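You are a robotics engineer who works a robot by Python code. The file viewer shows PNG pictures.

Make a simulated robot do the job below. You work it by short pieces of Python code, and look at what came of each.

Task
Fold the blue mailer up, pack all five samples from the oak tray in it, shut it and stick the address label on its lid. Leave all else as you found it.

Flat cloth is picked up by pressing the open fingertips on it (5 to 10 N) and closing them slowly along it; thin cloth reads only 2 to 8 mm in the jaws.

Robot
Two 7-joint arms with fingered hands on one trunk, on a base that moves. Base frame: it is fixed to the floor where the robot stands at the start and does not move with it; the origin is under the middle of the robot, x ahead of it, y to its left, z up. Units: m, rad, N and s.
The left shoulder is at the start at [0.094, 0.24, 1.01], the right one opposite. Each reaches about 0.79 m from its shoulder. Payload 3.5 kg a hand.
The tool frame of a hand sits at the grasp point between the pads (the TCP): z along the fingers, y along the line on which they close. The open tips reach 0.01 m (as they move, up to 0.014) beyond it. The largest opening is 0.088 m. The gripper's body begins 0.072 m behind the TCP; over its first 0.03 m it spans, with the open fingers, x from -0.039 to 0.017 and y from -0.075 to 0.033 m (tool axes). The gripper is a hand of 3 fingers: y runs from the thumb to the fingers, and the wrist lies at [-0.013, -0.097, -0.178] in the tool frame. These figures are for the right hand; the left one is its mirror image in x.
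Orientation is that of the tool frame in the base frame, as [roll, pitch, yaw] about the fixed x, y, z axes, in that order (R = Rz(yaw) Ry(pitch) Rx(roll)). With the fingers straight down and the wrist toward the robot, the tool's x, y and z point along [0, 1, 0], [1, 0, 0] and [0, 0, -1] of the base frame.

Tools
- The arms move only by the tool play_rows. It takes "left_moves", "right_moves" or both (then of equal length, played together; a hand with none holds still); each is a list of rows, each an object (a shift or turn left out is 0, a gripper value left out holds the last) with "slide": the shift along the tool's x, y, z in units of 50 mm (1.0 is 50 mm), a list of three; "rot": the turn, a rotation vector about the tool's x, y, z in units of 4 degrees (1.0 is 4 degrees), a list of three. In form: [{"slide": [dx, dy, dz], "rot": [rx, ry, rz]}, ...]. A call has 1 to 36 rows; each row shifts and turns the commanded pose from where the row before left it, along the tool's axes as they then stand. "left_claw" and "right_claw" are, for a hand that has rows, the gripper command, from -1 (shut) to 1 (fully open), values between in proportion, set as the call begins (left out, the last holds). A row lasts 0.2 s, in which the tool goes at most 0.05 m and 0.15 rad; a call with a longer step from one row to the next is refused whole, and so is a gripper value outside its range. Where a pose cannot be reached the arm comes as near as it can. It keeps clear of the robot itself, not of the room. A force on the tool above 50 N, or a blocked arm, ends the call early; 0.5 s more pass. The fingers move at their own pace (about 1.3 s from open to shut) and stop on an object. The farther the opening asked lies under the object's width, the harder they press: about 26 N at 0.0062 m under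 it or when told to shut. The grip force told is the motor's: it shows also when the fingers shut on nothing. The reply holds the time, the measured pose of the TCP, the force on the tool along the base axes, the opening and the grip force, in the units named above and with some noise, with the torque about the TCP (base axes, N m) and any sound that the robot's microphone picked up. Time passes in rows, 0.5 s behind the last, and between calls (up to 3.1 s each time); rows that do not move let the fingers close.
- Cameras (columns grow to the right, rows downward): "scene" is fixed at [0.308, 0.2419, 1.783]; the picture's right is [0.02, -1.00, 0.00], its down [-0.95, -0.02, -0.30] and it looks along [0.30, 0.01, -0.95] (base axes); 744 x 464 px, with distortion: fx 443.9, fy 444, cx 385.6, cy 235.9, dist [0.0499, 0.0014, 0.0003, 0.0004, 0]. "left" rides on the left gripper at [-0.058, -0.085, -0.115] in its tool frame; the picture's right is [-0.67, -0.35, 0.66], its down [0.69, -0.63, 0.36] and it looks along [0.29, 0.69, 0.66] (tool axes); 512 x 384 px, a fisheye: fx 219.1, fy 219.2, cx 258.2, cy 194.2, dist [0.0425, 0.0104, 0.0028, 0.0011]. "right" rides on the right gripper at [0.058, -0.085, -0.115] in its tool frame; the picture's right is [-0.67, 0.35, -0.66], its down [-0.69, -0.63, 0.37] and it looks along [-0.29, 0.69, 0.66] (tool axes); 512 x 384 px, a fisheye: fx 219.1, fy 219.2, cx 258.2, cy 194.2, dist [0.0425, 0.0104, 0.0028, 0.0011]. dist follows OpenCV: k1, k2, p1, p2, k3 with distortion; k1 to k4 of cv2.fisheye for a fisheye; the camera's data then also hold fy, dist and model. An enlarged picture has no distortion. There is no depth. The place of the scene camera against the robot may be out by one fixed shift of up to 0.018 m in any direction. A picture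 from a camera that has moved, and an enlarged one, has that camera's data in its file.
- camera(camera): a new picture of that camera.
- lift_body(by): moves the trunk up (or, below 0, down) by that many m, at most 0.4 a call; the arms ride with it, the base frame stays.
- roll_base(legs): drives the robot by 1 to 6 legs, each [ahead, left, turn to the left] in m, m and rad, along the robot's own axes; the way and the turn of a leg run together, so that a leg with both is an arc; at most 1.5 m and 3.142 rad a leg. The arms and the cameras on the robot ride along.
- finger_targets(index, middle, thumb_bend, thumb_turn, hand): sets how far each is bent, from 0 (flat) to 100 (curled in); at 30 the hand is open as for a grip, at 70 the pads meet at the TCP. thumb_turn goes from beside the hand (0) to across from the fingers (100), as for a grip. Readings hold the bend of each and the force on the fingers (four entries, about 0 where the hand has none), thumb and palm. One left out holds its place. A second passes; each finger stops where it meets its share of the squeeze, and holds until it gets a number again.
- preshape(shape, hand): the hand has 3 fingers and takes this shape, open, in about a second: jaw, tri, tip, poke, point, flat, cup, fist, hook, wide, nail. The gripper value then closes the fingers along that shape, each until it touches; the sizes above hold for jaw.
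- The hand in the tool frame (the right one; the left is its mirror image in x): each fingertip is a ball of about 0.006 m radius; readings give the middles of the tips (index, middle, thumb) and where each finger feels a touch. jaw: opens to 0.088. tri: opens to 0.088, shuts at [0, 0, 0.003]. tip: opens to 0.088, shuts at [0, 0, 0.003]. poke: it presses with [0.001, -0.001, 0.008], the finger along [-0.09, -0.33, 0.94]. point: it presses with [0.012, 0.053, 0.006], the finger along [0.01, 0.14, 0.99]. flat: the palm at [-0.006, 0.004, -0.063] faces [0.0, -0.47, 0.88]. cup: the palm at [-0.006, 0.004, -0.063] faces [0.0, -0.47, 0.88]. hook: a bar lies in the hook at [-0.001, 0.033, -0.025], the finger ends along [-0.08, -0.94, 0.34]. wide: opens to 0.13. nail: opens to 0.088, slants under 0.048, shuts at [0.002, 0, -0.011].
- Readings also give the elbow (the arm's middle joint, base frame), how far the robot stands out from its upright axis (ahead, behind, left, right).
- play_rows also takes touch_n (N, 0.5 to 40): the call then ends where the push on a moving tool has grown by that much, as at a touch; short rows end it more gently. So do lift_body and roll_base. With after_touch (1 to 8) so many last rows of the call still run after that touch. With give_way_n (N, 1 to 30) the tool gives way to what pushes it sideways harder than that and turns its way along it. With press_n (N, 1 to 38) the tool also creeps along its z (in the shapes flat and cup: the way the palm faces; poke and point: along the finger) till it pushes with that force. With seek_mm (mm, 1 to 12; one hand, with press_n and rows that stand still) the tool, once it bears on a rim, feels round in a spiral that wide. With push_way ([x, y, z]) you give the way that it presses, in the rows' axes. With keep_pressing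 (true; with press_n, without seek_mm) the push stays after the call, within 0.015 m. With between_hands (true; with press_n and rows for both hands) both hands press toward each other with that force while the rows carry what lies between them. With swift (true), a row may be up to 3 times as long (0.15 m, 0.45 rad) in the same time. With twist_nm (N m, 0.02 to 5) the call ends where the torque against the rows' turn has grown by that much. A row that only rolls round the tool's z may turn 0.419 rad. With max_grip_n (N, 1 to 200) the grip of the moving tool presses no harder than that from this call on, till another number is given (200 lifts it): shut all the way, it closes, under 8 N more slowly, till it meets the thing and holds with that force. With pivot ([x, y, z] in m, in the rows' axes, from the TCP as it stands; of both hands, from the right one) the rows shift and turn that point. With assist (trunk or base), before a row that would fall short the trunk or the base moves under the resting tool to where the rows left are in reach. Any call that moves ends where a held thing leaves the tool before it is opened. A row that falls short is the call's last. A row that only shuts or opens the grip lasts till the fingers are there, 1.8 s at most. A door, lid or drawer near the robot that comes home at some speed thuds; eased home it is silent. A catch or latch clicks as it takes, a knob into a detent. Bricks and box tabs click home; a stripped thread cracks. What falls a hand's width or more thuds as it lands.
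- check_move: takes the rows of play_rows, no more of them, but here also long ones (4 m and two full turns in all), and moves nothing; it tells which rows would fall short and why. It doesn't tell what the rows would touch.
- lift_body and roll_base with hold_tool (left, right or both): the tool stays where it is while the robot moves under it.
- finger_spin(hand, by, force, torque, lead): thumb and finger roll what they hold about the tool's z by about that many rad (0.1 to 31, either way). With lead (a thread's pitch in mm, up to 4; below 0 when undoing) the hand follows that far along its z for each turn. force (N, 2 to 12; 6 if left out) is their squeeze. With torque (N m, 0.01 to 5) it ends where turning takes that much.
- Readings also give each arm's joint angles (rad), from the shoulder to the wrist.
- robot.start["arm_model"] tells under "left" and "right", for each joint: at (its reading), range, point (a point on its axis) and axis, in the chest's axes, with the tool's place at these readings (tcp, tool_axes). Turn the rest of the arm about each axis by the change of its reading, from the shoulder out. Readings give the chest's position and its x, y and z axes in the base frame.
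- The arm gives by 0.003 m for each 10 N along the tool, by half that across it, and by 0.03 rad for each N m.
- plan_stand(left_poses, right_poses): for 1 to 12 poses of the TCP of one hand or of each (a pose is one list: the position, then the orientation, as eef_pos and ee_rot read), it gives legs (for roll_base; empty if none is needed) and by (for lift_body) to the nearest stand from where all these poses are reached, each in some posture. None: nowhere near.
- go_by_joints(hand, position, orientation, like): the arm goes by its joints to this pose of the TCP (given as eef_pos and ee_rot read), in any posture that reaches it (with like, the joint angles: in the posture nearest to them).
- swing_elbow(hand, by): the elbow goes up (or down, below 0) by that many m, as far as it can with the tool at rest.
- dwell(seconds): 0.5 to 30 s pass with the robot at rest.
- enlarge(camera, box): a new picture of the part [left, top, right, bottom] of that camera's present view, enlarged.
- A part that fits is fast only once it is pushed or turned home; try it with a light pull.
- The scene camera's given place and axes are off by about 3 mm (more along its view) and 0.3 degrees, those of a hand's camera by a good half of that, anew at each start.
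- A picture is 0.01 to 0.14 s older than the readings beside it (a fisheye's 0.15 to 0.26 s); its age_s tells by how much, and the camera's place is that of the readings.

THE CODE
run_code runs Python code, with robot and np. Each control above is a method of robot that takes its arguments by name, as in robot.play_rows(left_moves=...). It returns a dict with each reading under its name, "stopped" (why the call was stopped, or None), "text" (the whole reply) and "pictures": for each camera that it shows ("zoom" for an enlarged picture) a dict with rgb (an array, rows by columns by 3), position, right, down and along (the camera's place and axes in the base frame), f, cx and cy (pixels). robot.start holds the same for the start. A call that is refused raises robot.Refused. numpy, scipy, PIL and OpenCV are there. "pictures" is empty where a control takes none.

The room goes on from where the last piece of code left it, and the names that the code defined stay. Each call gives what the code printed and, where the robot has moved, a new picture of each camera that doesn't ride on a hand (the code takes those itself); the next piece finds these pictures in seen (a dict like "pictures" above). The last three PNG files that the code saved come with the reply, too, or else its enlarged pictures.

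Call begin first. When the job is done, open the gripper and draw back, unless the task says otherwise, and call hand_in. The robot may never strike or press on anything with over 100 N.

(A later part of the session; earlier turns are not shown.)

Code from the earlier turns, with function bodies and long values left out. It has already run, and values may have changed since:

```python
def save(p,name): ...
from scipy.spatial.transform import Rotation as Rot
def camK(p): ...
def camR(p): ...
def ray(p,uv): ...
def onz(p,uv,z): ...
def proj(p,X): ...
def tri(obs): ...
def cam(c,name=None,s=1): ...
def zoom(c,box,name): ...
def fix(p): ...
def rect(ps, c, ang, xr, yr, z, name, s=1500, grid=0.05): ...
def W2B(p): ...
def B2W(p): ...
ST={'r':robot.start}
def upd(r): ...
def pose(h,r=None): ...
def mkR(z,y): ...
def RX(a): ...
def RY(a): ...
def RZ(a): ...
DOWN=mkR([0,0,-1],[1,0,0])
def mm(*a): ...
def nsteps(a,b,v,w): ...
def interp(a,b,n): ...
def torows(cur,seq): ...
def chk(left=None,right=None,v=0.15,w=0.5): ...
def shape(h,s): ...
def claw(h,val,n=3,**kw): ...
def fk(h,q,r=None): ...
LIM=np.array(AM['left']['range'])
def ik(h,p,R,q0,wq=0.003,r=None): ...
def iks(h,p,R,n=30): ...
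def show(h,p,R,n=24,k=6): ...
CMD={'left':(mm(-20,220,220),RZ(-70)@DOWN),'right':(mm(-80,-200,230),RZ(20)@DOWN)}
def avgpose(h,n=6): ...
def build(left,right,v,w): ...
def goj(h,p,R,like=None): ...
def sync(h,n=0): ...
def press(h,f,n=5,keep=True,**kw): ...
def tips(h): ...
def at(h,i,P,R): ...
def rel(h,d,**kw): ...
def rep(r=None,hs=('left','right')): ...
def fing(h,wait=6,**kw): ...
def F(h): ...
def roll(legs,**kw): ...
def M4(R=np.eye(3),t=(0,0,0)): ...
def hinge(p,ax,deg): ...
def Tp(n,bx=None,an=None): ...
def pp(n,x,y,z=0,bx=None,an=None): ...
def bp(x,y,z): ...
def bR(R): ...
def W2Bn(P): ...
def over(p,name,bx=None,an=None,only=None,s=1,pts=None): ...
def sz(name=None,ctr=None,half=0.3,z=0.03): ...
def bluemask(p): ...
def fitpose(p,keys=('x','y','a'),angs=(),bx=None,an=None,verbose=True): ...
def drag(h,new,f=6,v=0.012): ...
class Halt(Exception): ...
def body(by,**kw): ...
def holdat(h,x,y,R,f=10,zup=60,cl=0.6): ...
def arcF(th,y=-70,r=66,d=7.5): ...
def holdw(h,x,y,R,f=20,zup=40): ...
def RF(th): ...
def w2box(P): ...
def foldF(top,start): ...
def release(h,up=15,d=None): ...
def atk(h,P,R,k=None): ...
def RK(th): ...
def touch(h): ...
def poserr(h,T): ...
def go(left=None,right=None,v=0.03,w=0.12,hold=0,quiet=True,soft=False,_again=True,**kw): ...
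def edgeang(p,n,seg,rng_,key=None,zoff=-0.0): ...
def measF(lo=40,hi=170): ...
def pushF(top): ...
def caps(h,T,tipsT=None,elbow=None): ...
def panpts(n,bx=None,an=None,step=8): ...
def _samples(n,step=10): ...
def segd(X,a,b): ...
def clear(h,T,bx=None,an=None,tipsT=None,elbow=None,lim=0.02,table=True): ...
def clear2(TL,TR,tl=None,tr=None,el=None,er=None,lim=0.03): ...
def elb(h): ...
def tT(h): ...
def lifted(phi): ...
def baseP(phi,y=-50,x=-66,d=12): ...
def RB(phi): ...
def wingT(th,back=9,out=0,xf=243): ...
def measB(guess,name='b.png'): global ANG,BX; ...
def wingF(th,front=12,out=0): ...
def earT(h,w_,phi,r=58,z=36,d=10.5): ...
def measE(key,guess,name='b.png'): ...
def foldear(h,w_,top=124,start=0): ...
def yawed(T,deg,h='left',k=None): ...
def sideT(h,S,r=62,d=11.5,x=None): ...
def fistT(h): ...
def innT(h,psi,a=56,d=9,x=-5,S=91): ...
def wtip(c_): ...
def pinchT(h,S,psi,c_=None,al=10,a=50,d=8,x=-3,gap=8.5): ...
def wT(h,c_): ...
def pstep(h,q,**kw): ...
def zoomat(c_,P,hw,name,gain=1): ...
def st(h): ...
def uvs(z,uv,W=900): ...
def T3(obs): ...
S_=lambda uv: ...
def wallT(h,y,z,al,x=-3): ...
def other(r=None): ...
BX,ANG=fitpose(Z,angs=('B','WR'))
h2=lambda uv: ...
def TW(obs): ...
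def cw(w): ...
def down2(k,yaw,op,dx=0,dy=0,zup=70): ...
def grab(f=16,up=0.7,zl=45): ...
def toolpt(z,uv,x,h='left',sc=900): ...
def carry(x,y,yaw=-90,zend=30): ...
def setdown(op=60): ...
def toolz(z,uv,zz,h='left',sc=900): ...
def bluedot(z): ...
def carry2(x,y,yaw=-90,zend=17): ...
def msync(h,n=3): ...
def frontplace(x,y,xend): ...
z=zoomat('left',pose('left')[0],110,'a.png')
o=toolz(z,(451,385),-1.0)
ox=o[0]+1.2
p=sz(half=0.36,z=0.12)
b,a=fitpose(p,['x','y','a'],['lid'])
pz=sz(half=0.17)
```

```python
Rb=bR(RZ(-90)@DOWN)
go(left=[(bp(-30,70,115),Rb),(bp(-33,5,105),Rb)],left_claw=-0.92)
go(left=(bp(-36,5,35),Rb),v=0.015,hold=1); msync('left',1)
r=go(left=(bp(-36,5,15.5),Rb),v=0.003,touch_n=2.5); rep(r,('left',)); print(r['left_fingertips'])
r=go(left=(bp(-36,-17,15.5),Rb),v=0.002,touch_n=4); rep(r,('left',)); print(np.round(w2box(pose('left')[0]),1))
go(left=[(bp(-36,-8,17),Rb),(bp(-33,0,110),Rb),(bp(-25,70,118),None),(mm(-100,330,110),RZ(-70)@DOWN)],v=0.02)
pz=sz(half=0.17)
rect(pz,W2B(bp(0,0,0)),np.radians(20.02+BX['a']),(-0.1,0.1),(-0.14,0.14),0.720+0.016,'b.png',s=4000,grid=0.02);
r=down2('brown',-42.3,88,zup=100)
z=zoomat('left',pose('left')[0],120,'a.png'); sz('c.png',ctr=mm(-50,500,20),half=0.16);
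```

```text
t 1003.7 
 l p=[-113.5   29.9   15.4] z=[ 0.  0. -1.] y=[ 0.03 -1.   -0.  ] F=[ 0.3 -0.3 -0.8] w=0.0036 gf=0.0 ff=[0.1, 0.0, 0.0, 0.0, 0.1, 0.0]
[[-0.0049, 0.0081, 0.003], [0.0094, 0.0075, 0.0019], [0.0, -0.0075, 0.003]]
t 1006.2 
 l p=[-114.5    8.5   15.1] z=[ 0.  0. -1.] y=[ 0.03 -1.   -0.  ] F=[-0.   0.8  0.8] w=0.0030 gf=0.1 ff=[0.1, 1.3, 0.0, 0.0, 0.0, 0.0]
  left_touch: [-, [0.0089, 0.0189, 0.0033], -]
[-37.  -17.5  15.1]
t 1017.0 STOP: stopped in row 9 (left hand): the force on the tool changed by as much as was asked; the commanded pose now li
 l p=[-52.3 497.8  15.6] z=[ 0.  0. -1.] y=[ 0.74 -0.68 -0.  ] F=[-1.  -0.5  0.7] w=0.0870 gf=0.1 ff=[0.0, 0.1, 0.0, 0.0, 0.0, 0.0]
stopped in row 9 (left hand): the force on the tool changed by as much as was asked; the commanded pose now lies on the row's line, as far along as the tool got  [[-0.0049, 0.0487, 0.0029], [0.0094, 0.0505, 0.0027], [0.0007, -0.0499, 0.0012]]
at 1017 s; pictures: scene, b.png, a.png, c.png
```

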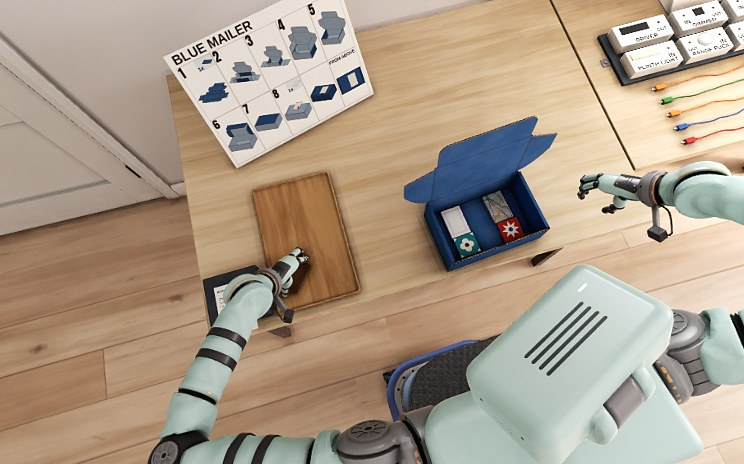

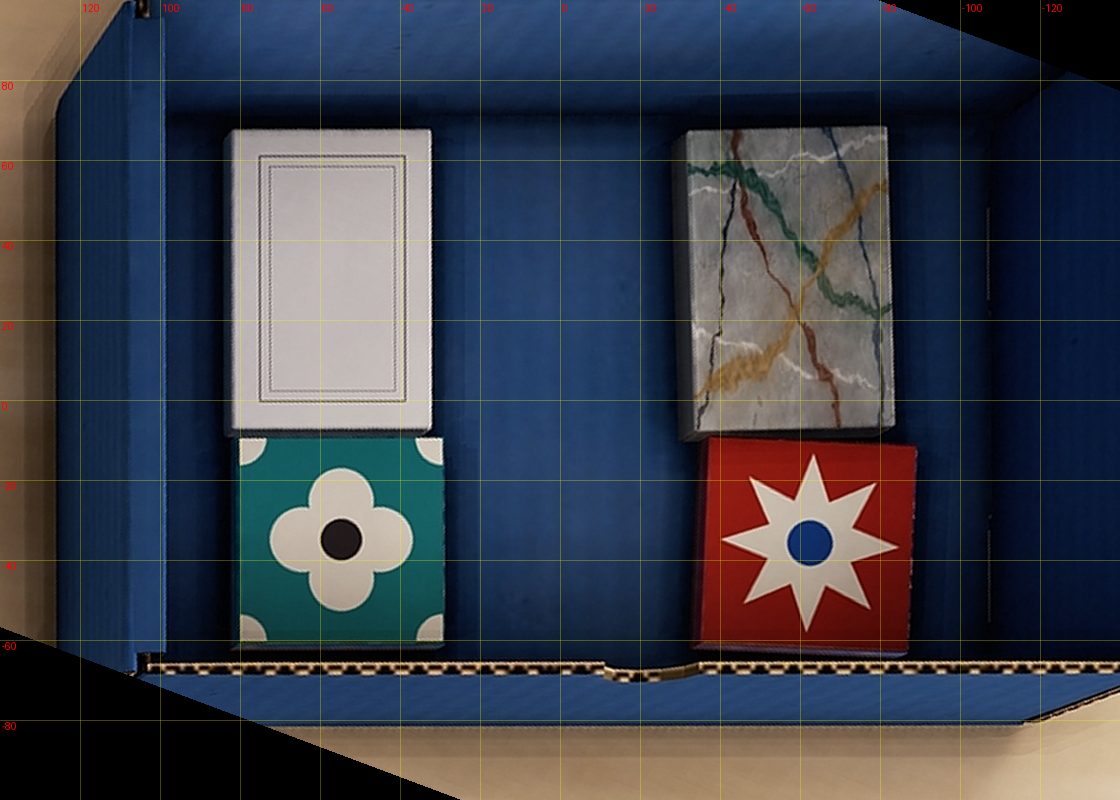

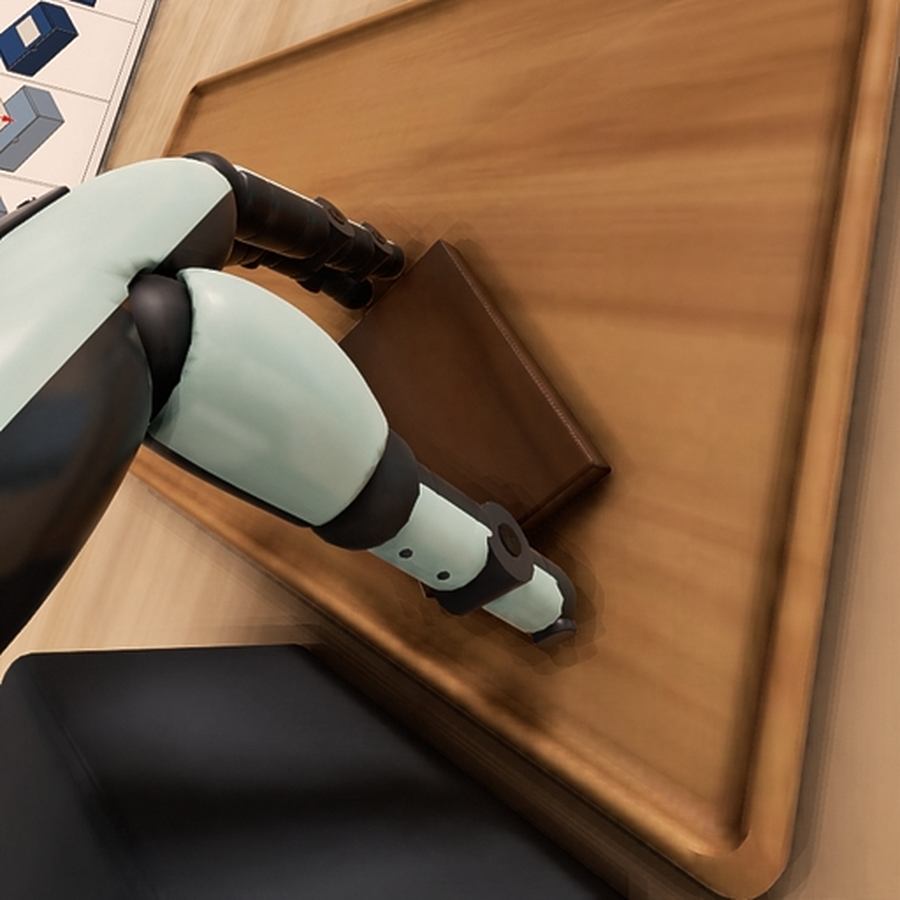

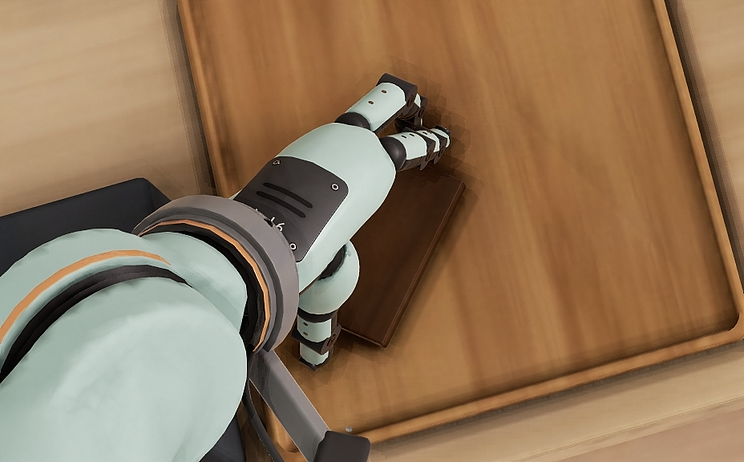

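```python
zg=grab(up=0.6)
z=zoomat('left',pose('left')[0],120,'a.png')
p,R=CMD['left']; Rb=bR(DOWN)
path=[(np.array([p[0],p[1],0.06]),R),(mm(-60,430,110),R),(mm(-90,310,118),RZ(-25)@DOWN),(bp(-12,60,118),bR(RZ(-10)@DOWN)),(bp(0,0,112),Rb),(bp(2,0,14),Rb)]
r=chk(left=path)
```

```text
t 1019.0 
 l p=[-51.2 498.1  15.9] z=[ 0.  0. -1.] y=[ 0.74 -0.68 -0.  ] F=[ 0.1 -0.3  1.3] w=0.0752 gf=16.2 ff=[8.6, 5.6, 0.0, 0.0, 14.2, 0.0]
  left_touch: [[-0.0048, 0.037, 0.0023], [0.009, 0.0373, 0.0035], [-0.0002, -0.0378, 0.0019]]
t 1020.6 
 l p=[-50.7 499.3  45.8] z=[ 0.  0. -1.] y=[ 0.74 -0.68 -0.  ] F=[ 0.1  0.2 -0.4] w=0.0747 gf=16.0 ff=[8.7, 6.0, 0.1, 0.1, 14.9, 0.1]
  left_touch: [[-0.0051, 0.0368, 0.0027], [0.0093, 0.0381, 0.0038], [0.0003, -0.0378, 0.0023]]
every row is in reach
left fingertips at the last pose, as now bent (base frame): [[0.715, 0.016, 0.73], [0.709, 0.029, 0.732], [0.636, -0.01, 0.732]]
at 1021 s; pictures: scene, a.png
```

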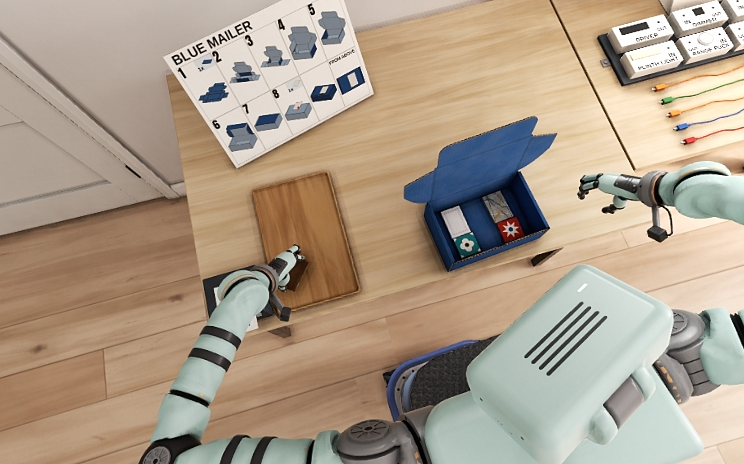

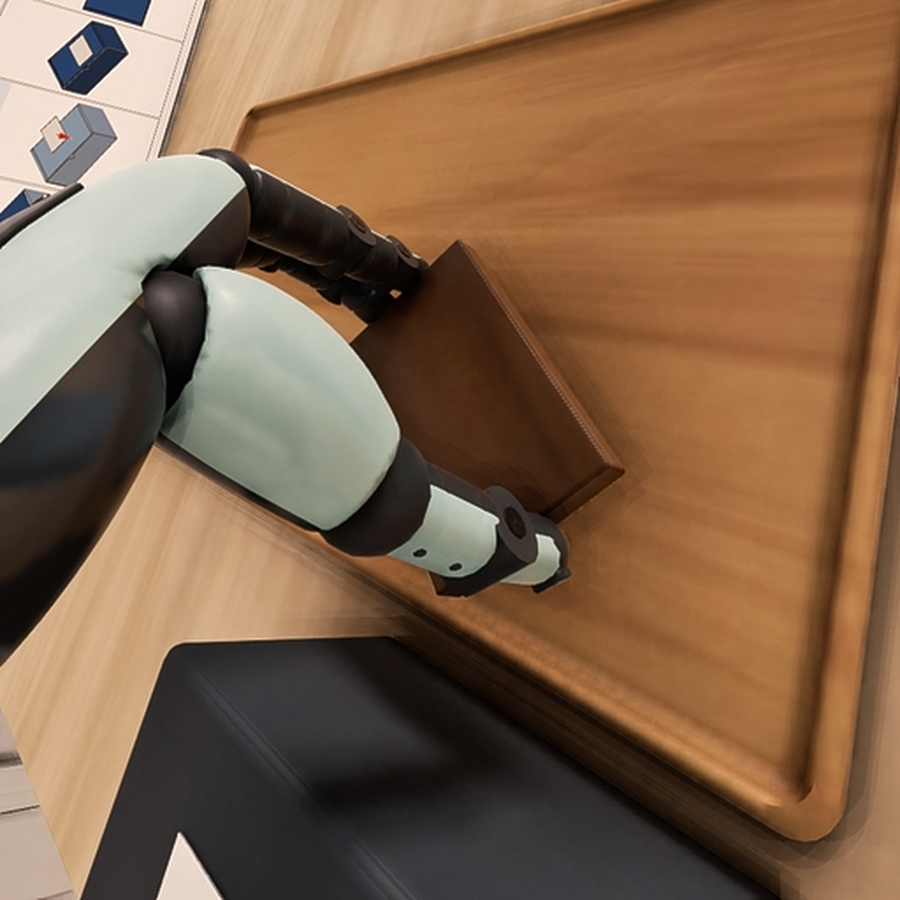

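```python
print(toolz(z,(459,240),-1),toolz(z,(612,467),-1))
go(left=path[:-1],v=0.022,w=0.08,hold=1); msync('left',1)
r=go(left=(bp(2,-1,34),Rb),v=0.005,touch_n=3,hold=1); rep(r,('left',)); print(np.round(w2box(pose('left')[0]),1))
zoomat('left',pose('left')[0],130,'a.png',gain=1.3); p=sz('b.png',half=0.2)
```

```text
[-26.4703  31.1077  -1.    ] [-26.4514 -40.418   -1.    ]
t 1030.7 
 l p=[-76.7  27.9  34. ] z=[ 0. -0. -1.] y=[1.   0.03 0.  ] F=[-0.1 -0.4 -0.9] w=0.0736 gf=16.2 ff=[9.3, 5.1, 0.0, 0.1, 14.8, 0.0]
  left_touch: [[-0.0046, 0.0361, 0.0037], [0.0094, 0.0359, 0.0037], [0.0002, -0.0389, 0.0016]]
[ 1.4  0.9 34. ]
at 1031 s; pictures: scene, a.png, b.png
```

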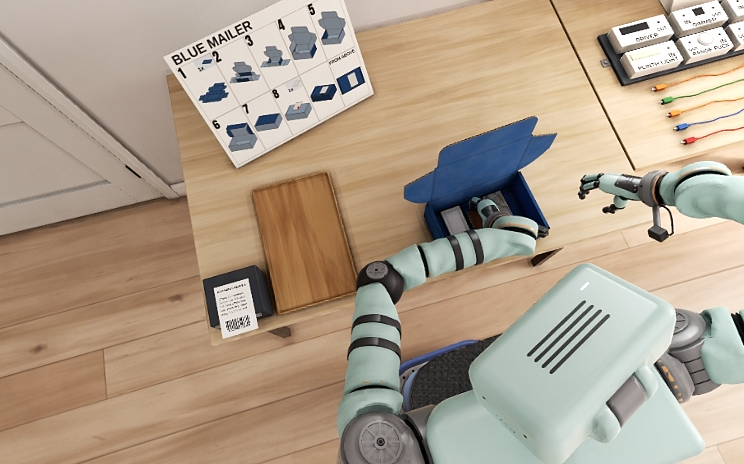

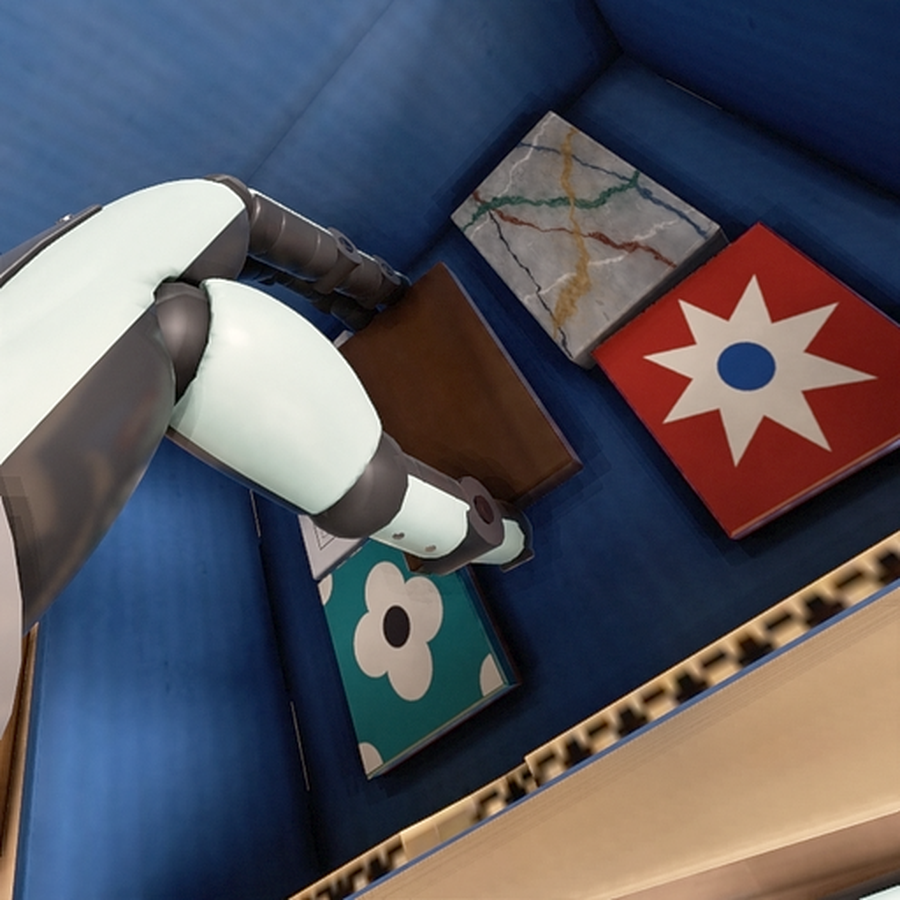

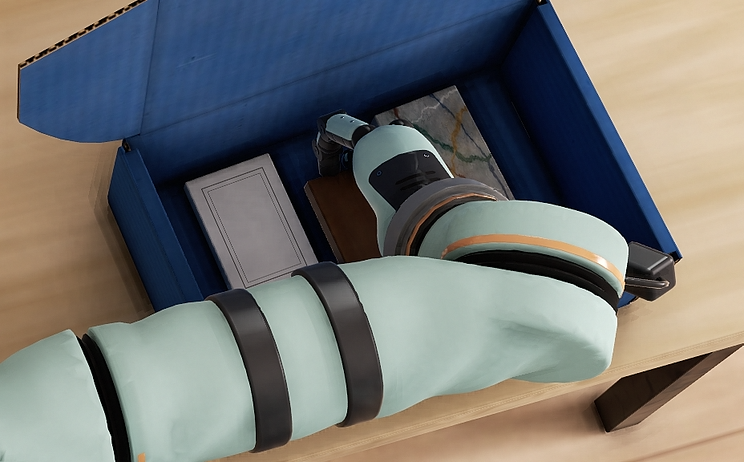

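```python
r=go(left=(bp(2,-2,18),Rb),v=0.003,touch_n=2.5); print(r['stopped'],np.round(w2box(pose('left')[0]),1))
setdown(op=84)
go(left=[(bp(-25,60,120),bR(RZ(-30)@DOWN)),(mm(-130,300,130),RZ(-70)@DOWN)],max_grip_n=200)
p=sz('a.png',half=0.36,z=0.12)
b,a=fitpose(p,['x','y','a'],['lid','WL','WR','tuck']); BX.update(x=b['x'],y=b['y'],a=b['a'])
pz=sz(half=0.17)
rect(pz,W2B(bp(0,0,0)),np.radians(20.02+BX['a']),(-0.1,0.1),(-0.14,0.14),0.720+0.016,'b.png',s=4000,grid=0.02);
```

```text
None [ 2.7 -0.3 18.6]
t 1033.8 STOP: stopped in row 4 (left hand): the force on the tool changed by as much as was asked; the commanded pose now li
 l p=[-75.5  26.9  14.3] z=[ 0. -0. -1.] y=[1.   0.03 0.  ] F=[-0.4  0.4  0.8] w=0.0748 gf=16.2 ff=[9.4, 5.1, 0.1, 0.1, 14.2, 0.0]
  left_touch: [[-0.005, 0.036, 0.0028], [0.0086, 0.0364, 0.0044], [-0.0006, -0.0389, 0.0027]]
[ 2.6 -0.2 14.3]
t 1035.5 
 l p=[-75.5  26.8  14. ] z=[ 0. -0. -1.] y=[1.   0.03 0.  ] F=[ 0.4  1.3 -0.1] w=0.0804 gf=0.1 ff=[0.2, 0.0, 0.1, 0.0, 0.1, 0.0]
{'x': -77.9, 'y': 27.0, 'a': 1.6} {'F': 90.0, 'B': 90.0, 'lid': -6.0, 'WR': -1.6, 'FeR': 90.0, 'BeR': 90.0, 'FeL': 90.0, 'BeL': 90.0, 'SL': 90.0, 'ML': 90.0, 'IL': 90.0, 'SR': 90.0, 'MR': 90.0, 'IR': 90.0, 'WL': 0.0, 'tuck': 1.8}
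at 1042 s; pictures: scene, a.png, b.png
```

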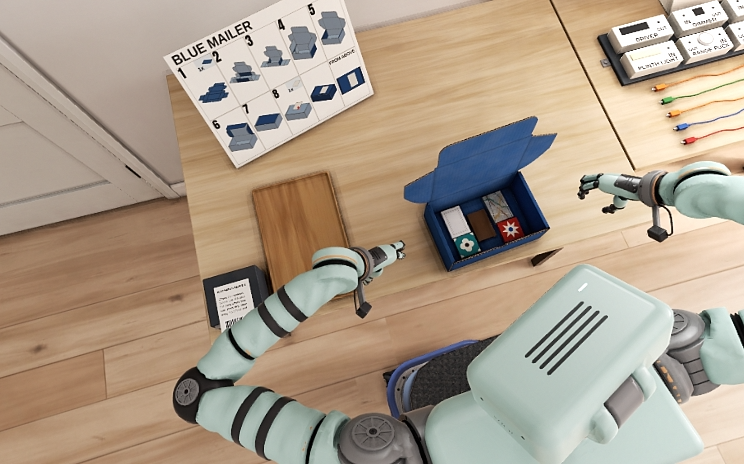

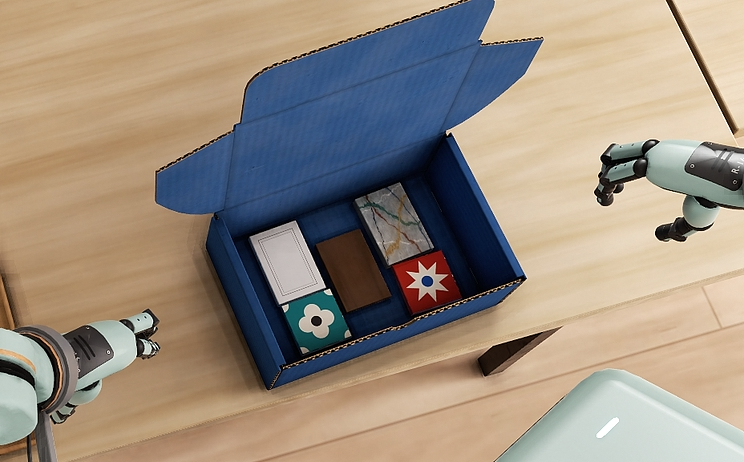

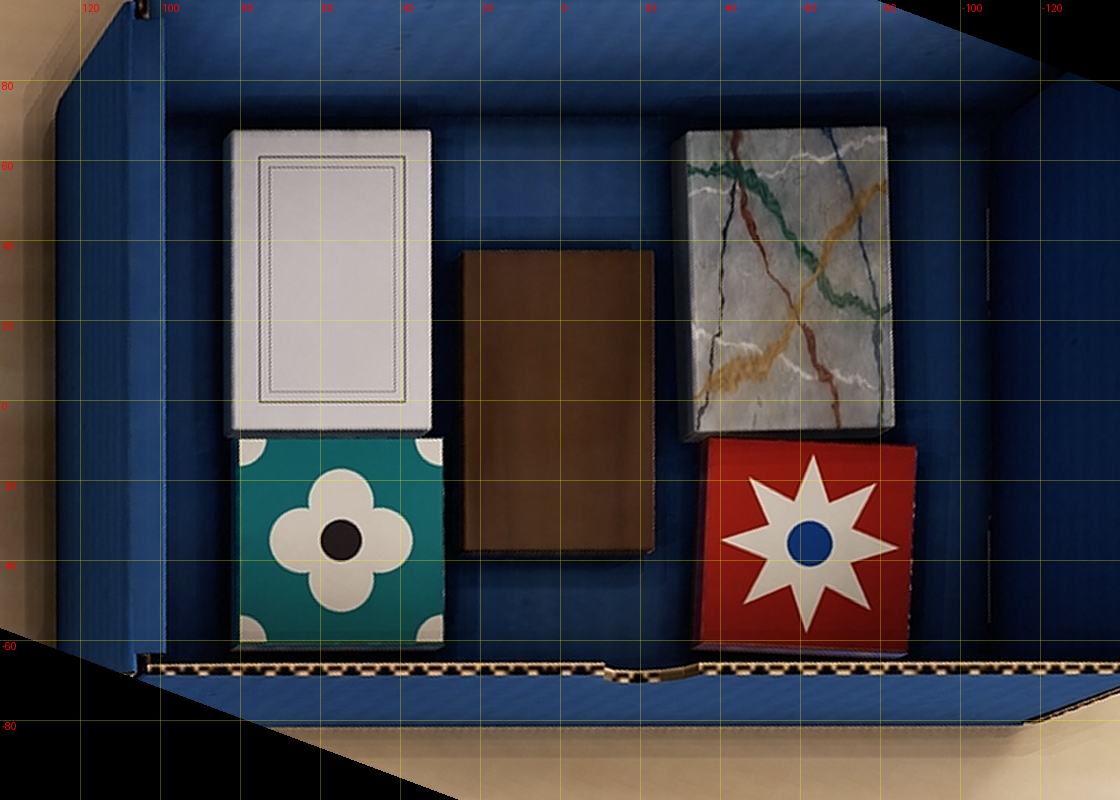

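```python
ANG.update(lid=-6,WR=-1.6,WL=0,tuck=1.5)
go(left=(mm(-190,420,160),RZ(-45)@DOWN))
roll([[-0.015,-0.16,0]])
rep(); print(ST['r']['left_joint angles'],ST['r']['right_joint angles'])
def forkT(phi,cfg='X',beta=32.8,y=-86,s1=22,n1=-8.3,hh=0.0192,lid=None,dn=0):
    an=dict(ANG); an['tuck']=phi
    if lid is not None: an['lid']=lid
    M=Tp('tuck',None,an); es=M[:3,0]; en=-M[:3,2]; ey=M[:3,1]
    b=np.radians(beta); yt=np.cos(b)*es+np.sin(b)*en
    if cfg=='Y': yt=-yt
    R=np.c_[np.cross(yt,ey),yt,ey]
    sup=np.array([0,-hh,0.002]) if cfg=='X' else np.array([0.005,hh,0.003])
    P=pp('tuck',305+s1,y,-(n1+dn),an=an)
    return (P-R@sup,R)
for cfg in 'XY':
    print(cfg)
    T0=forkT(0,cfg); print(np.round(w2box(T0[0])),np.round(T0[1],2).T)
    best=[]
    for m,q,e in iks('right',*T0,n=24):
        ms=[m];qq=q;ok=True
        for phi in (25,50,75,100):
            qq,er=ik('right',*forkT(phi,cfg),qq); ms.append(np.min(np.minimum(qq-LIM[:,0],LIM[:,1]-qq))); ok&=er<0.004
        if ok: best.append((min(ms),q,qq,e,fk('right',qq)[2][3]))
    best.sort(key=lambda x:-x[0])
    for m,q,qq,e,e2 in best[:6]: print('  %.2f'%m,np.round(q,2),np.round(qq,2),np.round(e*1000),np.round(e2*1000))
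```

```text
t 1044.3 
 l p=[-174.   388.6  153.1] z=[-0.01  0.   -1.  ] y=[ 0.62 -0.79 -0.01] F=[-1.1 -0.3 -0.4] w=0.0812 gf=0.0 ff=[0.0, 0.0, 0.0, 0.0, 0.1, 0.0]
  | left hand out of reach, approached as far as the arm can: row 4 (row 4: joint 4 at its end (1 is at the shoulder); short by 0.01 m and 0.035 rad)
Traceback (most recent call last):
  File "code127", line 2, in <module>
    go(left=(mm(-190,420,160),RZ(-45)@DOWN))
    ~~^^^^^^^^^^^^^^^^^^^^^^^^^^^^^^^^^^^^^^
  File "code46", line 26, in go
    if (bad or (r['stopped'] and 'touch_n' not in kw)) and not soft: raise Halt(r['stopped'] or 'short/off')
                                                                     ^^^^^^^^^^^^^^^^^^^^^^^^^^^^^^^^^^^^^^^
Halt: short/off
at 1044 s; pictures: scene
```

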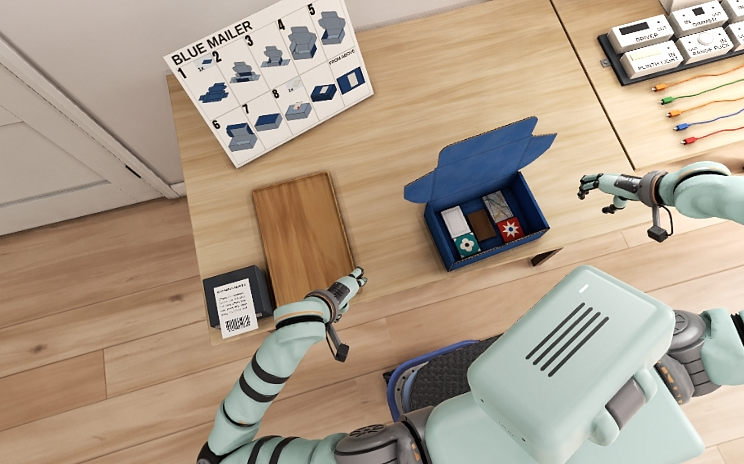

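```python
roll([[-0.03,-0.16,0]])
rep(); print(ST['r']['left_joint angles'],ST['r']['right_joint angles'])
def forkT(phi,cfg='X',beta=32.8,y=-86,s1=22,n1=-8.3,hh=0.0192,lid=None,dn=0):
    an=dict(ANG); an['tuck']=phi
    if lid is not None: an['lid']=lid
    M=Tp('tuck',None,an); es=M[:3,0]; en=-M[:3,2]; ey=M[:3,1]
    b=np.radians(beta); yt=np.cos(b)*es+np.sin(b)*en
    if cfg=='Y': yt=-yt
    R=np.c_[np.cross(yt,ey),yt,ey]
    sup=np.array([0,-hh,0.002]) if cfg=='X' else np.array([0.005,hh,0.003])
    P=pp('tuck',305+s1,y,-(n1+dn),an=an)
    return (P-R@sup,R)
for cfg in 'XY':
    print(cfg)
    T0=forkT(0,cfg); print(np.round(w2box(T0[0])),np.round(T0[1],2).T)
    best=[]
    for m,q,e in iks('right',*T0,n=24):
        ms=[m];qq=q;ok=True
        for phi in (25,50,75,100):
            qq,er=ik('right',*forkT(phi,cfg),qq); ms.append(np.min(np.minimum(qq-LIM[:,0],LIM[:,1]-qq))); ok&=er<0.004
        if ok: best.append((min(ms),q,qq,e,fk('right',qq)[2][3]))
    best.sort(key=lambda x:-x[0])
    for m,q,qq,e,e2 in best[:6]: print('  %.2f'%m,np.round(q,2),np.round(qq,2),np.round(e*1000),np.round(e2*1000))
```

```text
None [0.2081, -0.1634, 0.344] [-530.   27.  360.]
t 1046.2 
 l p=[-204.1  230.5  154.3] z=[-0.01  0.   -1.  ] y=[ 0.62 -0.79 -0.01] F=[ 0.1 -0.4 -0.1] w=0.0812 gf=0.1 ff=[0.1, 0.0, 0.1, 0.0, 0.0, 0.1]
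 r p=[-186.9 -303.4  199.8] z=[ 0.  0. -1.] y=[0.86 0.5  0.  ] F=[ 0.7 -0.4 -0.1] w=0.0380 gf=0.0 ff=[0.0, 0.0, 0.0, 0.0, 0.0, 0.1]
[0.375, 1.016, -0.002, 2.513, 1.805, -1.758, 0.653] [0.766, 2.274, -0.829, 2.417, 2.044, -0.407, 0.052]
X
[ 99. -88. 267.] [[-0.78 -0.02  0.63]
 [ 0.63  0.02  0.78]
 [-0.03  1.    0.  ]]
  0.37 [ 1.24  0.97 -1.29  1.41  0.6   1.09  1.02] [ 1.37  0.62 -1.19  0.67 -0.91  2.49 -0.74] [-244. -392.  283.] [-196. -292.  272.]
  0.37 [ 1.05  0.89 -0.95  1.4   0.31  0.93  1.26] [ 1.32  0.6  -1.02  0.67 -1.04  2.49 -0.68] [-261. -388.  237.] [-199. -290.  261.]
  0.37 [ 1.29  0.98 -1.38  1.41 -1.87 -1.14 -1.55] [ 1.37  0.62 -1.18  0.67 -2.1  -2.5  -1.92] [-239. -390.  294.] [-196. -291.  271.]
  0.37 [ 1.19  0.96 -1.2   1.41 -2.04 -1.04 -1.5 ] [ 1.32  0.6  -1.02  0.67 -2.22 -2.5  -1.87] [-248. -392.  272.] [-199. -290.  261.]
  0.36 [ 0.98  0.84 -0.81  1.4   0.15  0.89  1.38] [ 1.3   0.59 -0.94  0.67 -1.11  2.5  -0.66] [-269. -382.  217.] [-200. -289.  256.]
  0.36 [ 0.97  0.83 -0.79  1.4   0.13  0.88  1.4 ] [ 1.3   0.58 -0.93  0.67 -1.12  2.5  -0.66] [-270. -381.  215.] [-201. -288.  255.]
Y
[ 95. -89. 270.] [[ 0.78  0.02 -0.63]
 [-0.63 -0.02 -0.78]
 [-0.03  1.    0.  ]]
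  0.60 [ 1.37  0.67 -0.54  0.95 -1.85  2.25 -1.4 ] [ 0.62  0.6  -0.15  1.91 -2.14  1.11 -1.95] [-196. -310.  293.] [-337. -358.  130.]
  0.60 [ 1.43  0.75 -0.79  0.95 -1.56  2.1  -1.38] [ 0.68  0.82 -0.35  1.92 -1.95  0.83 -1.79] [-196. -323.  316.] [-330. -404.  174.]
  0.58 [ 1.36  0.65 -0.5   0.95 -1.9   2.28 -1.41] [ 0.62  0.56 -0.12  1.91 -2.18  1.16 -1.97] [-196. -308.  289.] [-338. -349.  124.]
  0.58 [ 1.6   0.85 -1.23  0.96 -1.12  1.93 -1.44] [ 0.99  1.18 -0.89  1.93 -1.54  0.3  -1.62] [-195. -333.  360.] [-305. -450.  283.]
at 1046 s; pictures: scene
```

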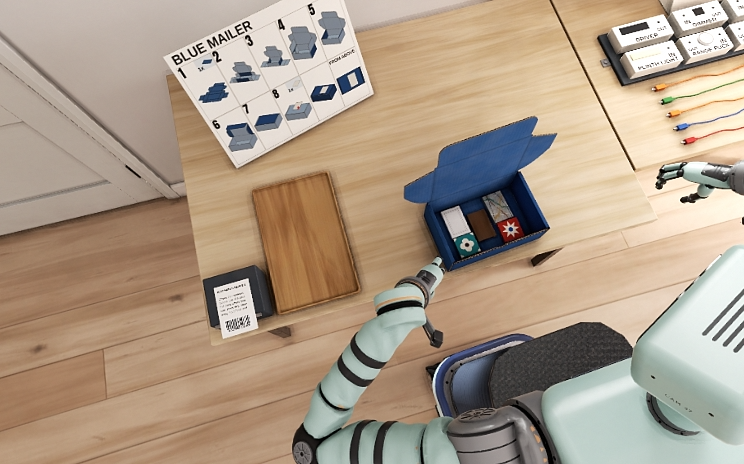

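```python
def pre(T,d=60): return (T[0]-T[1][:,2]*d/1000,T[1])
def follow(h,path,q=None,n=6):
    q=np.array(ST['r'][h+'_joint angles'] if q is None else q); cur=CMD[h]
    for T in path:
        worst=0;mg=9
        for P in interp(cur,T,n):
            q,e=ik(h,P[0],P[1],q); worst=max(worst,e); mg=min(mg,np.min(np.minimum(q-LIM[:,0],LIM[:,1]-q)))
        cur=T; print('  ',np.round(q,2),'err %.3f margin %.2f'%(worst,mg),np.round(fk(h,q)[2][3]*1000))
    return q
HS=np.c_[[0,0,1],[1,0,0],[0,1,0]]*1.0   # handshake
for cfg in 'XY':
    print(cfg)
    path=[(mm(-60,-230,240),RZ(60)@RY(-50)@DOWN)]+([(mm(-20,-190,260),RZ(-20)@HS)] if cfg=='Y' else [])+[pre(forkT(0,cfg))]+[forkT(p_,cfg) for p_ in (0,25,50,75,100)]
    follow('right',path)
    r=chk(right=path)
```

```text
X
   [ 2.61  2.06 -2.57  2.21  2.86 -0.32 -1.24] err 0.431 margin 0.00 [-468. -504.  423.]
   [ 0.75  0.53 -0.1   1.33  2.86 -1.1  -0.55] err 0.663 margin 0.00 [-303. -334.  141.]
   [ 0.77  0.44 -0.17  1.38  2.76 -0.96 -0.61] err 0.000 margin 0.02 [-297. -306.  132.]
   [ 0.83  0.3   0.01  1.21  2.86 -1.43 -0.83] err 0.000 margin 0.00 [-282. -266.  131.]
   [ 0.97  0.12  0.35  1.02  2.86 -2.07 -0.83] err 0.000 margin 0.00 [-257. -213.  148.]
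   [ 1.04  0.02  0.58  1.03  2.86 -2.51 -0.83] err 0.127 margin 0.00 [-248. -184.  159.]
   [ 1.    0.14  0.33  1.1   2.86 -2.47 -1.29] err 0.250 margin 0.00 [-250. -215.  155.]
right hand would fall short: row 2, 3, 4, 5, 6, 7, 8, 9, 10 (row 2: joint 3, 5 at its end (1 is at the shoulder); short by 0.015 m and 0.105 rad; another posture of the arm reaches the last pose; with assist the robot looks for a place from which the rows are in reach)
right fingertips at the last pose, as now bent (base frame): [[0.729, -0.065, 0.955], [0.735, -0.062, 0.969], [0.773, -0.047, 0.936]]
Y
   [ 2.61  2.06 -2.57  2.21  2.86 -0.32 -1.24] err 0.431 margin 0.00 [-468. -504.  423.]
   [ 2.12  1.41 -2.55  2.08  1.65  1.1   1.05] err 0.492 margin 0.00 [-308. -441.  472.]
   [ 1.29  0.92 -0.71  1.16  2.86 -1.9   3.  ] err 0.213 margin 0.00 [-228. -378.  302.]
   [ 1.37  0.84 -0.82  1.16  2.86 -1.79  3.  ] err 0.204 margin 0.00 [-211. -352.  308.]
   [ 1.29  0.9  -0.7   1.37  2.64 -1.69  2.84] err 0.100 margin 0.00 [-226. -374.  299.]
   [ 1.07  0.94 -0.53  1.67  2.24 -1.41  2.57] err 0.000 margin 0.21 [-259. -401.  262.]
   [ 0.85  0.88 -0.38  1.86  1.87 -1.17  2.26] err 0.000 margin 0.48 [-295. -407.  212.]
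   [ 0.65  0.73 -0.27  1.92  1.62 -0.94  1.79] err 0.000 margin 0.60 [-333. -388.  155.]
right hand would fall short: row 2, 3, 4, 5, 6, 7, 8, 9, 12, 13, 14 (row 2: joint 3, 5 at its end (1 is at the shoulder); short by 0.015 m and 0.105 rad; another posture of the arm reaches the last pose; with assist the robot looks for a place from which the rows are in reach)
right fingertips at the last pose, as now bent (base frame): [[0.773, -0.048, 0.938], [0.766, -0.051, 0.924], [0.729, -0.066, 0.957]]
at 1046 s; pictures: scene
```

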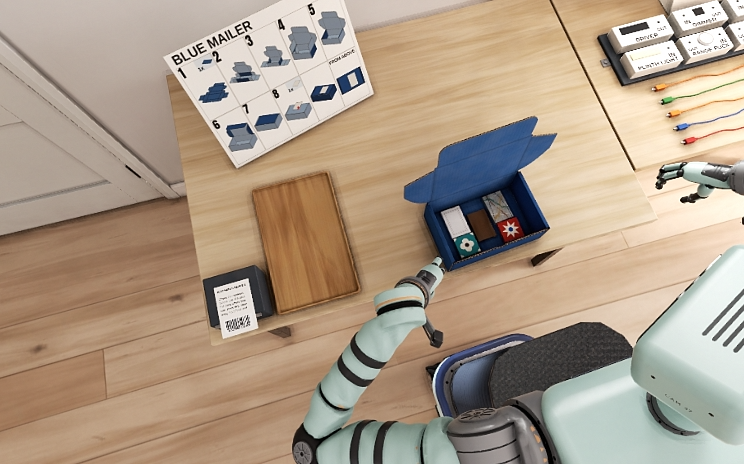

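```python
RHL=RZ(-50)@DOWN
go(left=[(mm(-170,180,160),RHL),(bp(-30,10,125),bR(RHL))],left_claw=-1)
go(left=(bp(-20,0,40),bR(RHL)),v=0.015)
r=go(left=(bp(-20,0,15),None),v=0.003,touch_n=3); rep(r,('left',))
press('left',15,n=6)
shape('right','jaw')
go(right=(mm(-110,-380,300),RZ(45)@DOWN))
print(ST['r']['right_joint angles'])
FK=lambda phi,**k:forkT(phi,'Y',**{'s1':25,'y':-84,**k})
T=(mm(-60,-340,300),FK(0)[1])
q,e=ik('right',*T,[1.37,0.67,-0.54,0.95,-1.85,2.25,-1.4]); print(np.round(q,2),e,np.round(fk('right',q)[2][3]*1000))
q0=np.array(ST['r']['right_joint angles'])
for t in np.linspace(0,1,9):
    a_,R_,P_,_=fk('right',q0+(q-q0)*t); print(np.round(a_*1000),np.round(P_[5]*1000))
for phi in (0,30,60,80,100):
    an=dict(ANG);an['tuck']=phi; print(phi,clear('right',FK(phi),an=an,tipsT=[[0.005,0.0192,0.003],[-0.009,0.0192,0.003],[0,-0.0192,0.002]]))
```

```text
t 1052.9 STOP: stopped in row 9 (left hand): the force on the tool changed by as much as was asked; the commanded pose now li
 l p=[-98.3  27.8  20.5] z=[ 0.  0. -1.] y=[ 0.66 -0.75 -0.  ] F=[0.3 0.8 0.1] w=0.0001 gf=26.1 ff=[0.1, 0.1, 0.1, 0.0, 0.0, 0.0]
t 1054.4 
 l p=[-96.6  26.8  19.2] z=[ 0.01 -0.   -1.  ] y=[ 0.66 -0.75  0.01] F=[ 4.3 -0.8 14.7] w=0.0001 gf=26.2 ff=[0.0, 26.7, 0.0, 0.0, 0.0, 0.0]
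  left_touch: [-, [0.0067, -0.0001, 0.0024], -]
[1.068, 2.011, -0.78, 1.805, 2.691, -1.215, -0.353]
[ 1.63  1.34 -1.58  0.84 -1.61  2.86 -2.52] 0.000302263026798015 [-281. -441.  407.]
[-115. -382.  303.] [-174. -460.  481.]
[  -8. -465.  324.] [-154. -484.  464.]
[  62. -519.  389.] [-132. -502.  445.]
[  91. -508.  456.] [-110. -516.  426.]
[  84. -441.  478.] [ -88. -524.  409.]
[  50. -367.  439.] [ -66. -527.  395.]
[   1. -330.  371.] [ -44. -527.  385.]
[ -44. -331.  320.] [ -24. -523.  381.]
[ -60. -340.  300.] [  -4. -516.  383.]
0 [(-1, 'thumb', 'tuck'), (0, 'index', 'tuck'), (12, 'middle', 'tuck'), (18, 'index', 'lid')]
30 [(-1, 'thumb', 'tuck'), (0, 'index', 'tuck'), (12, 'middle', 'tuck'), (18, 'index', 'lid')]
60 [(-1, 'thumb', 'tuck'), (0, 'index', 'tuck'), (12, 'middle', 'tuck'), (18, 'index', 'lid')]
80 [(-1, 'thumb', 'tuck'), (0, 'index', 'tuck'), (12, 'middle', 'tuck'), (18, 'index', 'WR'), (18, 'index', 'lid'), (19, 'palm', 'WR')]
100 [(-1, 'thumb', 'tuck'), (0, 'index', 'tuck'), (12, 'middle', 'tuck'), (12, 'palm', 'WR'), (15, 'index', 'WR'), (15, 'index', 'lid')]
at 1058 s; pictures: scene
```

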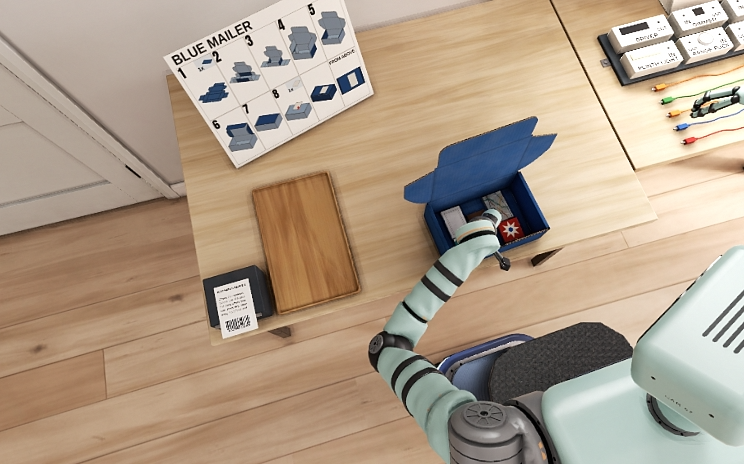

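```python
T=(mm(30,-210,290),FK(12)[1])
q,e=ik('right',*T,[1.37,0.67,-0.54,0.95,-1.85,2.25,-1.4]); print(np.round(q,2),e,np.round(fk('right',q)[2][3]*1000))
for t in np.linspace(0,1,7):
    a_,R_,P_,_=fk('right',q0+(q-q0)*t); print(np.round(a_*1000),np.round(P_[5]*1000))
claw('right',cw(25),n=2)
try: goj('right',*T,like=q)
except robot.Refused as ex: print('REFUSED',ex)
rep(hs=('left',))
r=chk(right=[pre(FK(0),50)]+[FK(p_) for p_ in (0,20,40,60,80,100)])
```

```text
[ 1.44  0.94 -0.75  0.74 -1.87  2.5  -2.01] 3.753069891419546e-05 [-217. -371.  343.]
[-115. -382.  303.] [-174. -460.  481.]
[  37. -462.  366.] [-134. -474.  474.]
[ 110. -475.  482.] [ -92. -479.  463.]
[ 111. -396.  543.] [ -50. -474.  446.]
[  86. -289.  491.] [  -7. -457.  427.]
[  57. -228.  379.] [  32. -428.  405.]
[  30. -210.  290.] [  67. -387.  382.]
t 1066.8 
 r p=[  29.4 -210.5  289.6] z=[-0.03  1.   -0.  ] y=[-0.45 -0.01 -0.89] F=[-0.3  0.9  0.5] w=0.0226 gf=0.1 ff=[0.0, 0.0, 0.0, 0.0, 0.0, 0.0]
  q [1.447, 0.977, -0.789, 0.778, -1.794, 2.457, -1.977] elbow [-222. -375.  346.]
t 1066.8 
 l p=[-99.3  27.1  17.8] z=[ 0.   -0.01 -1.  ] y=[ 0.66 -0.75  0.01] F=[ 1.6 -0.  14.4] w=0.0001 gf=26.3 ff=[0.0, 0.0, 0.0, 0.1, 0.0, 0.0]
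every row is in reach
right fingertips at the last pose, as now bent (base frame): [[0.764, -0.049, 0.94], [0.758, -0.053, 0.927], [0.732, -0.063, 0.953]]
at 1067 s; pictures: scene
```

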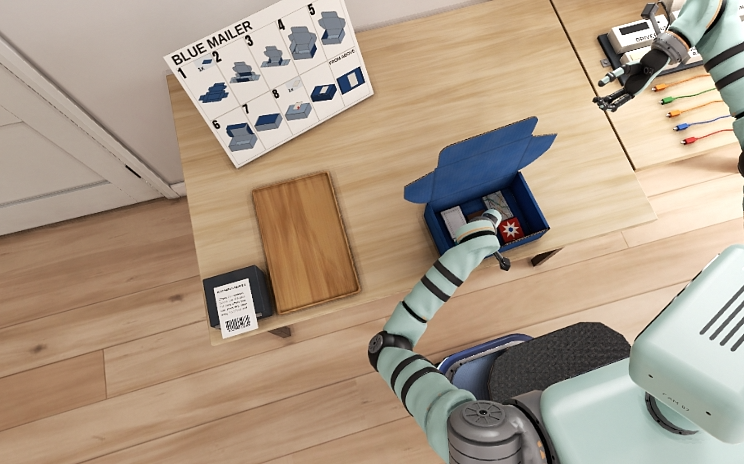

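```python
claw('right',cw(28),n=3); r=claw('right',cw(27),n=1); print(r['right_fingertips'],r['right_grip_width'])
pz=sz(half=0.36,z=0.12); b,a=fitpose(pz,['x','y','a'],['lid','tuck'])
def rotabout(T,P,axis,deg):
    Q=Rot.from_rotvec(np.array(axis)*np.radians(deg)).as_matrix(); return (P+Q@(T[0]-P),Q@T[1])
T0=FK(1.5); Tin=rotabout(T0,T0[0],T0[1][:,2],20)
print(np.round(Tin[1],2).T)
go(right=pre(Tin,40),v=0.015,hold=1); rep(hs=('right',)); print(ST['r']['right_joint angles'])
zr=zoomat('right',pose('right')[0],110,'a.png'); over(zr,'b.png'); 
pz=sz('c.png',ctr=pose('right')[0],half=0.16)
```

```text
[[0.0046, 0.0191, 0.0038], [-0.0088, 0.0204, 0.0019], [0.0001, -0.0209, 0.0024]] 0.026
{'x': -77.9, 'y': 27.0, 'a': 1.6} {'F': 90.0, 'B': 90.0, 'lid': -5.8, 'WR': -1.6, 'FeR': 90.0, 'BeR': 90.0, 'FeL': 90.0, 'BeL': 90.0, 'SL': 90.0, 'ML': 90.0, 'IL': 90.0, 'SR': 90.0, 'MR': 90.0, 'IR': 90.0, 'WL': 0.0, 'tuck': 1.3}
[[ 0.54  0.01 -0.84]
 [-0.84 -0.02 -0.54]
 [-0.03  1.   -0.  ]]
t 1070.5 
 r p=[ 20.2 -96.  273.4] z=[-0.03  1.    0.  ] y=[-0.84 -0.02 -0.54] F=[0.9 0.3 0.4] w=0.0256 gf=0.0 ff=[0.0, 0.1, 0.0, 0.0, 0.0, 0.1]
[1.478, 0.723, -0.812, 0.705, -1.723, 2.552, -1.532]
at 1070 s; pictures: scene, a.png, b.png, c.png
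```

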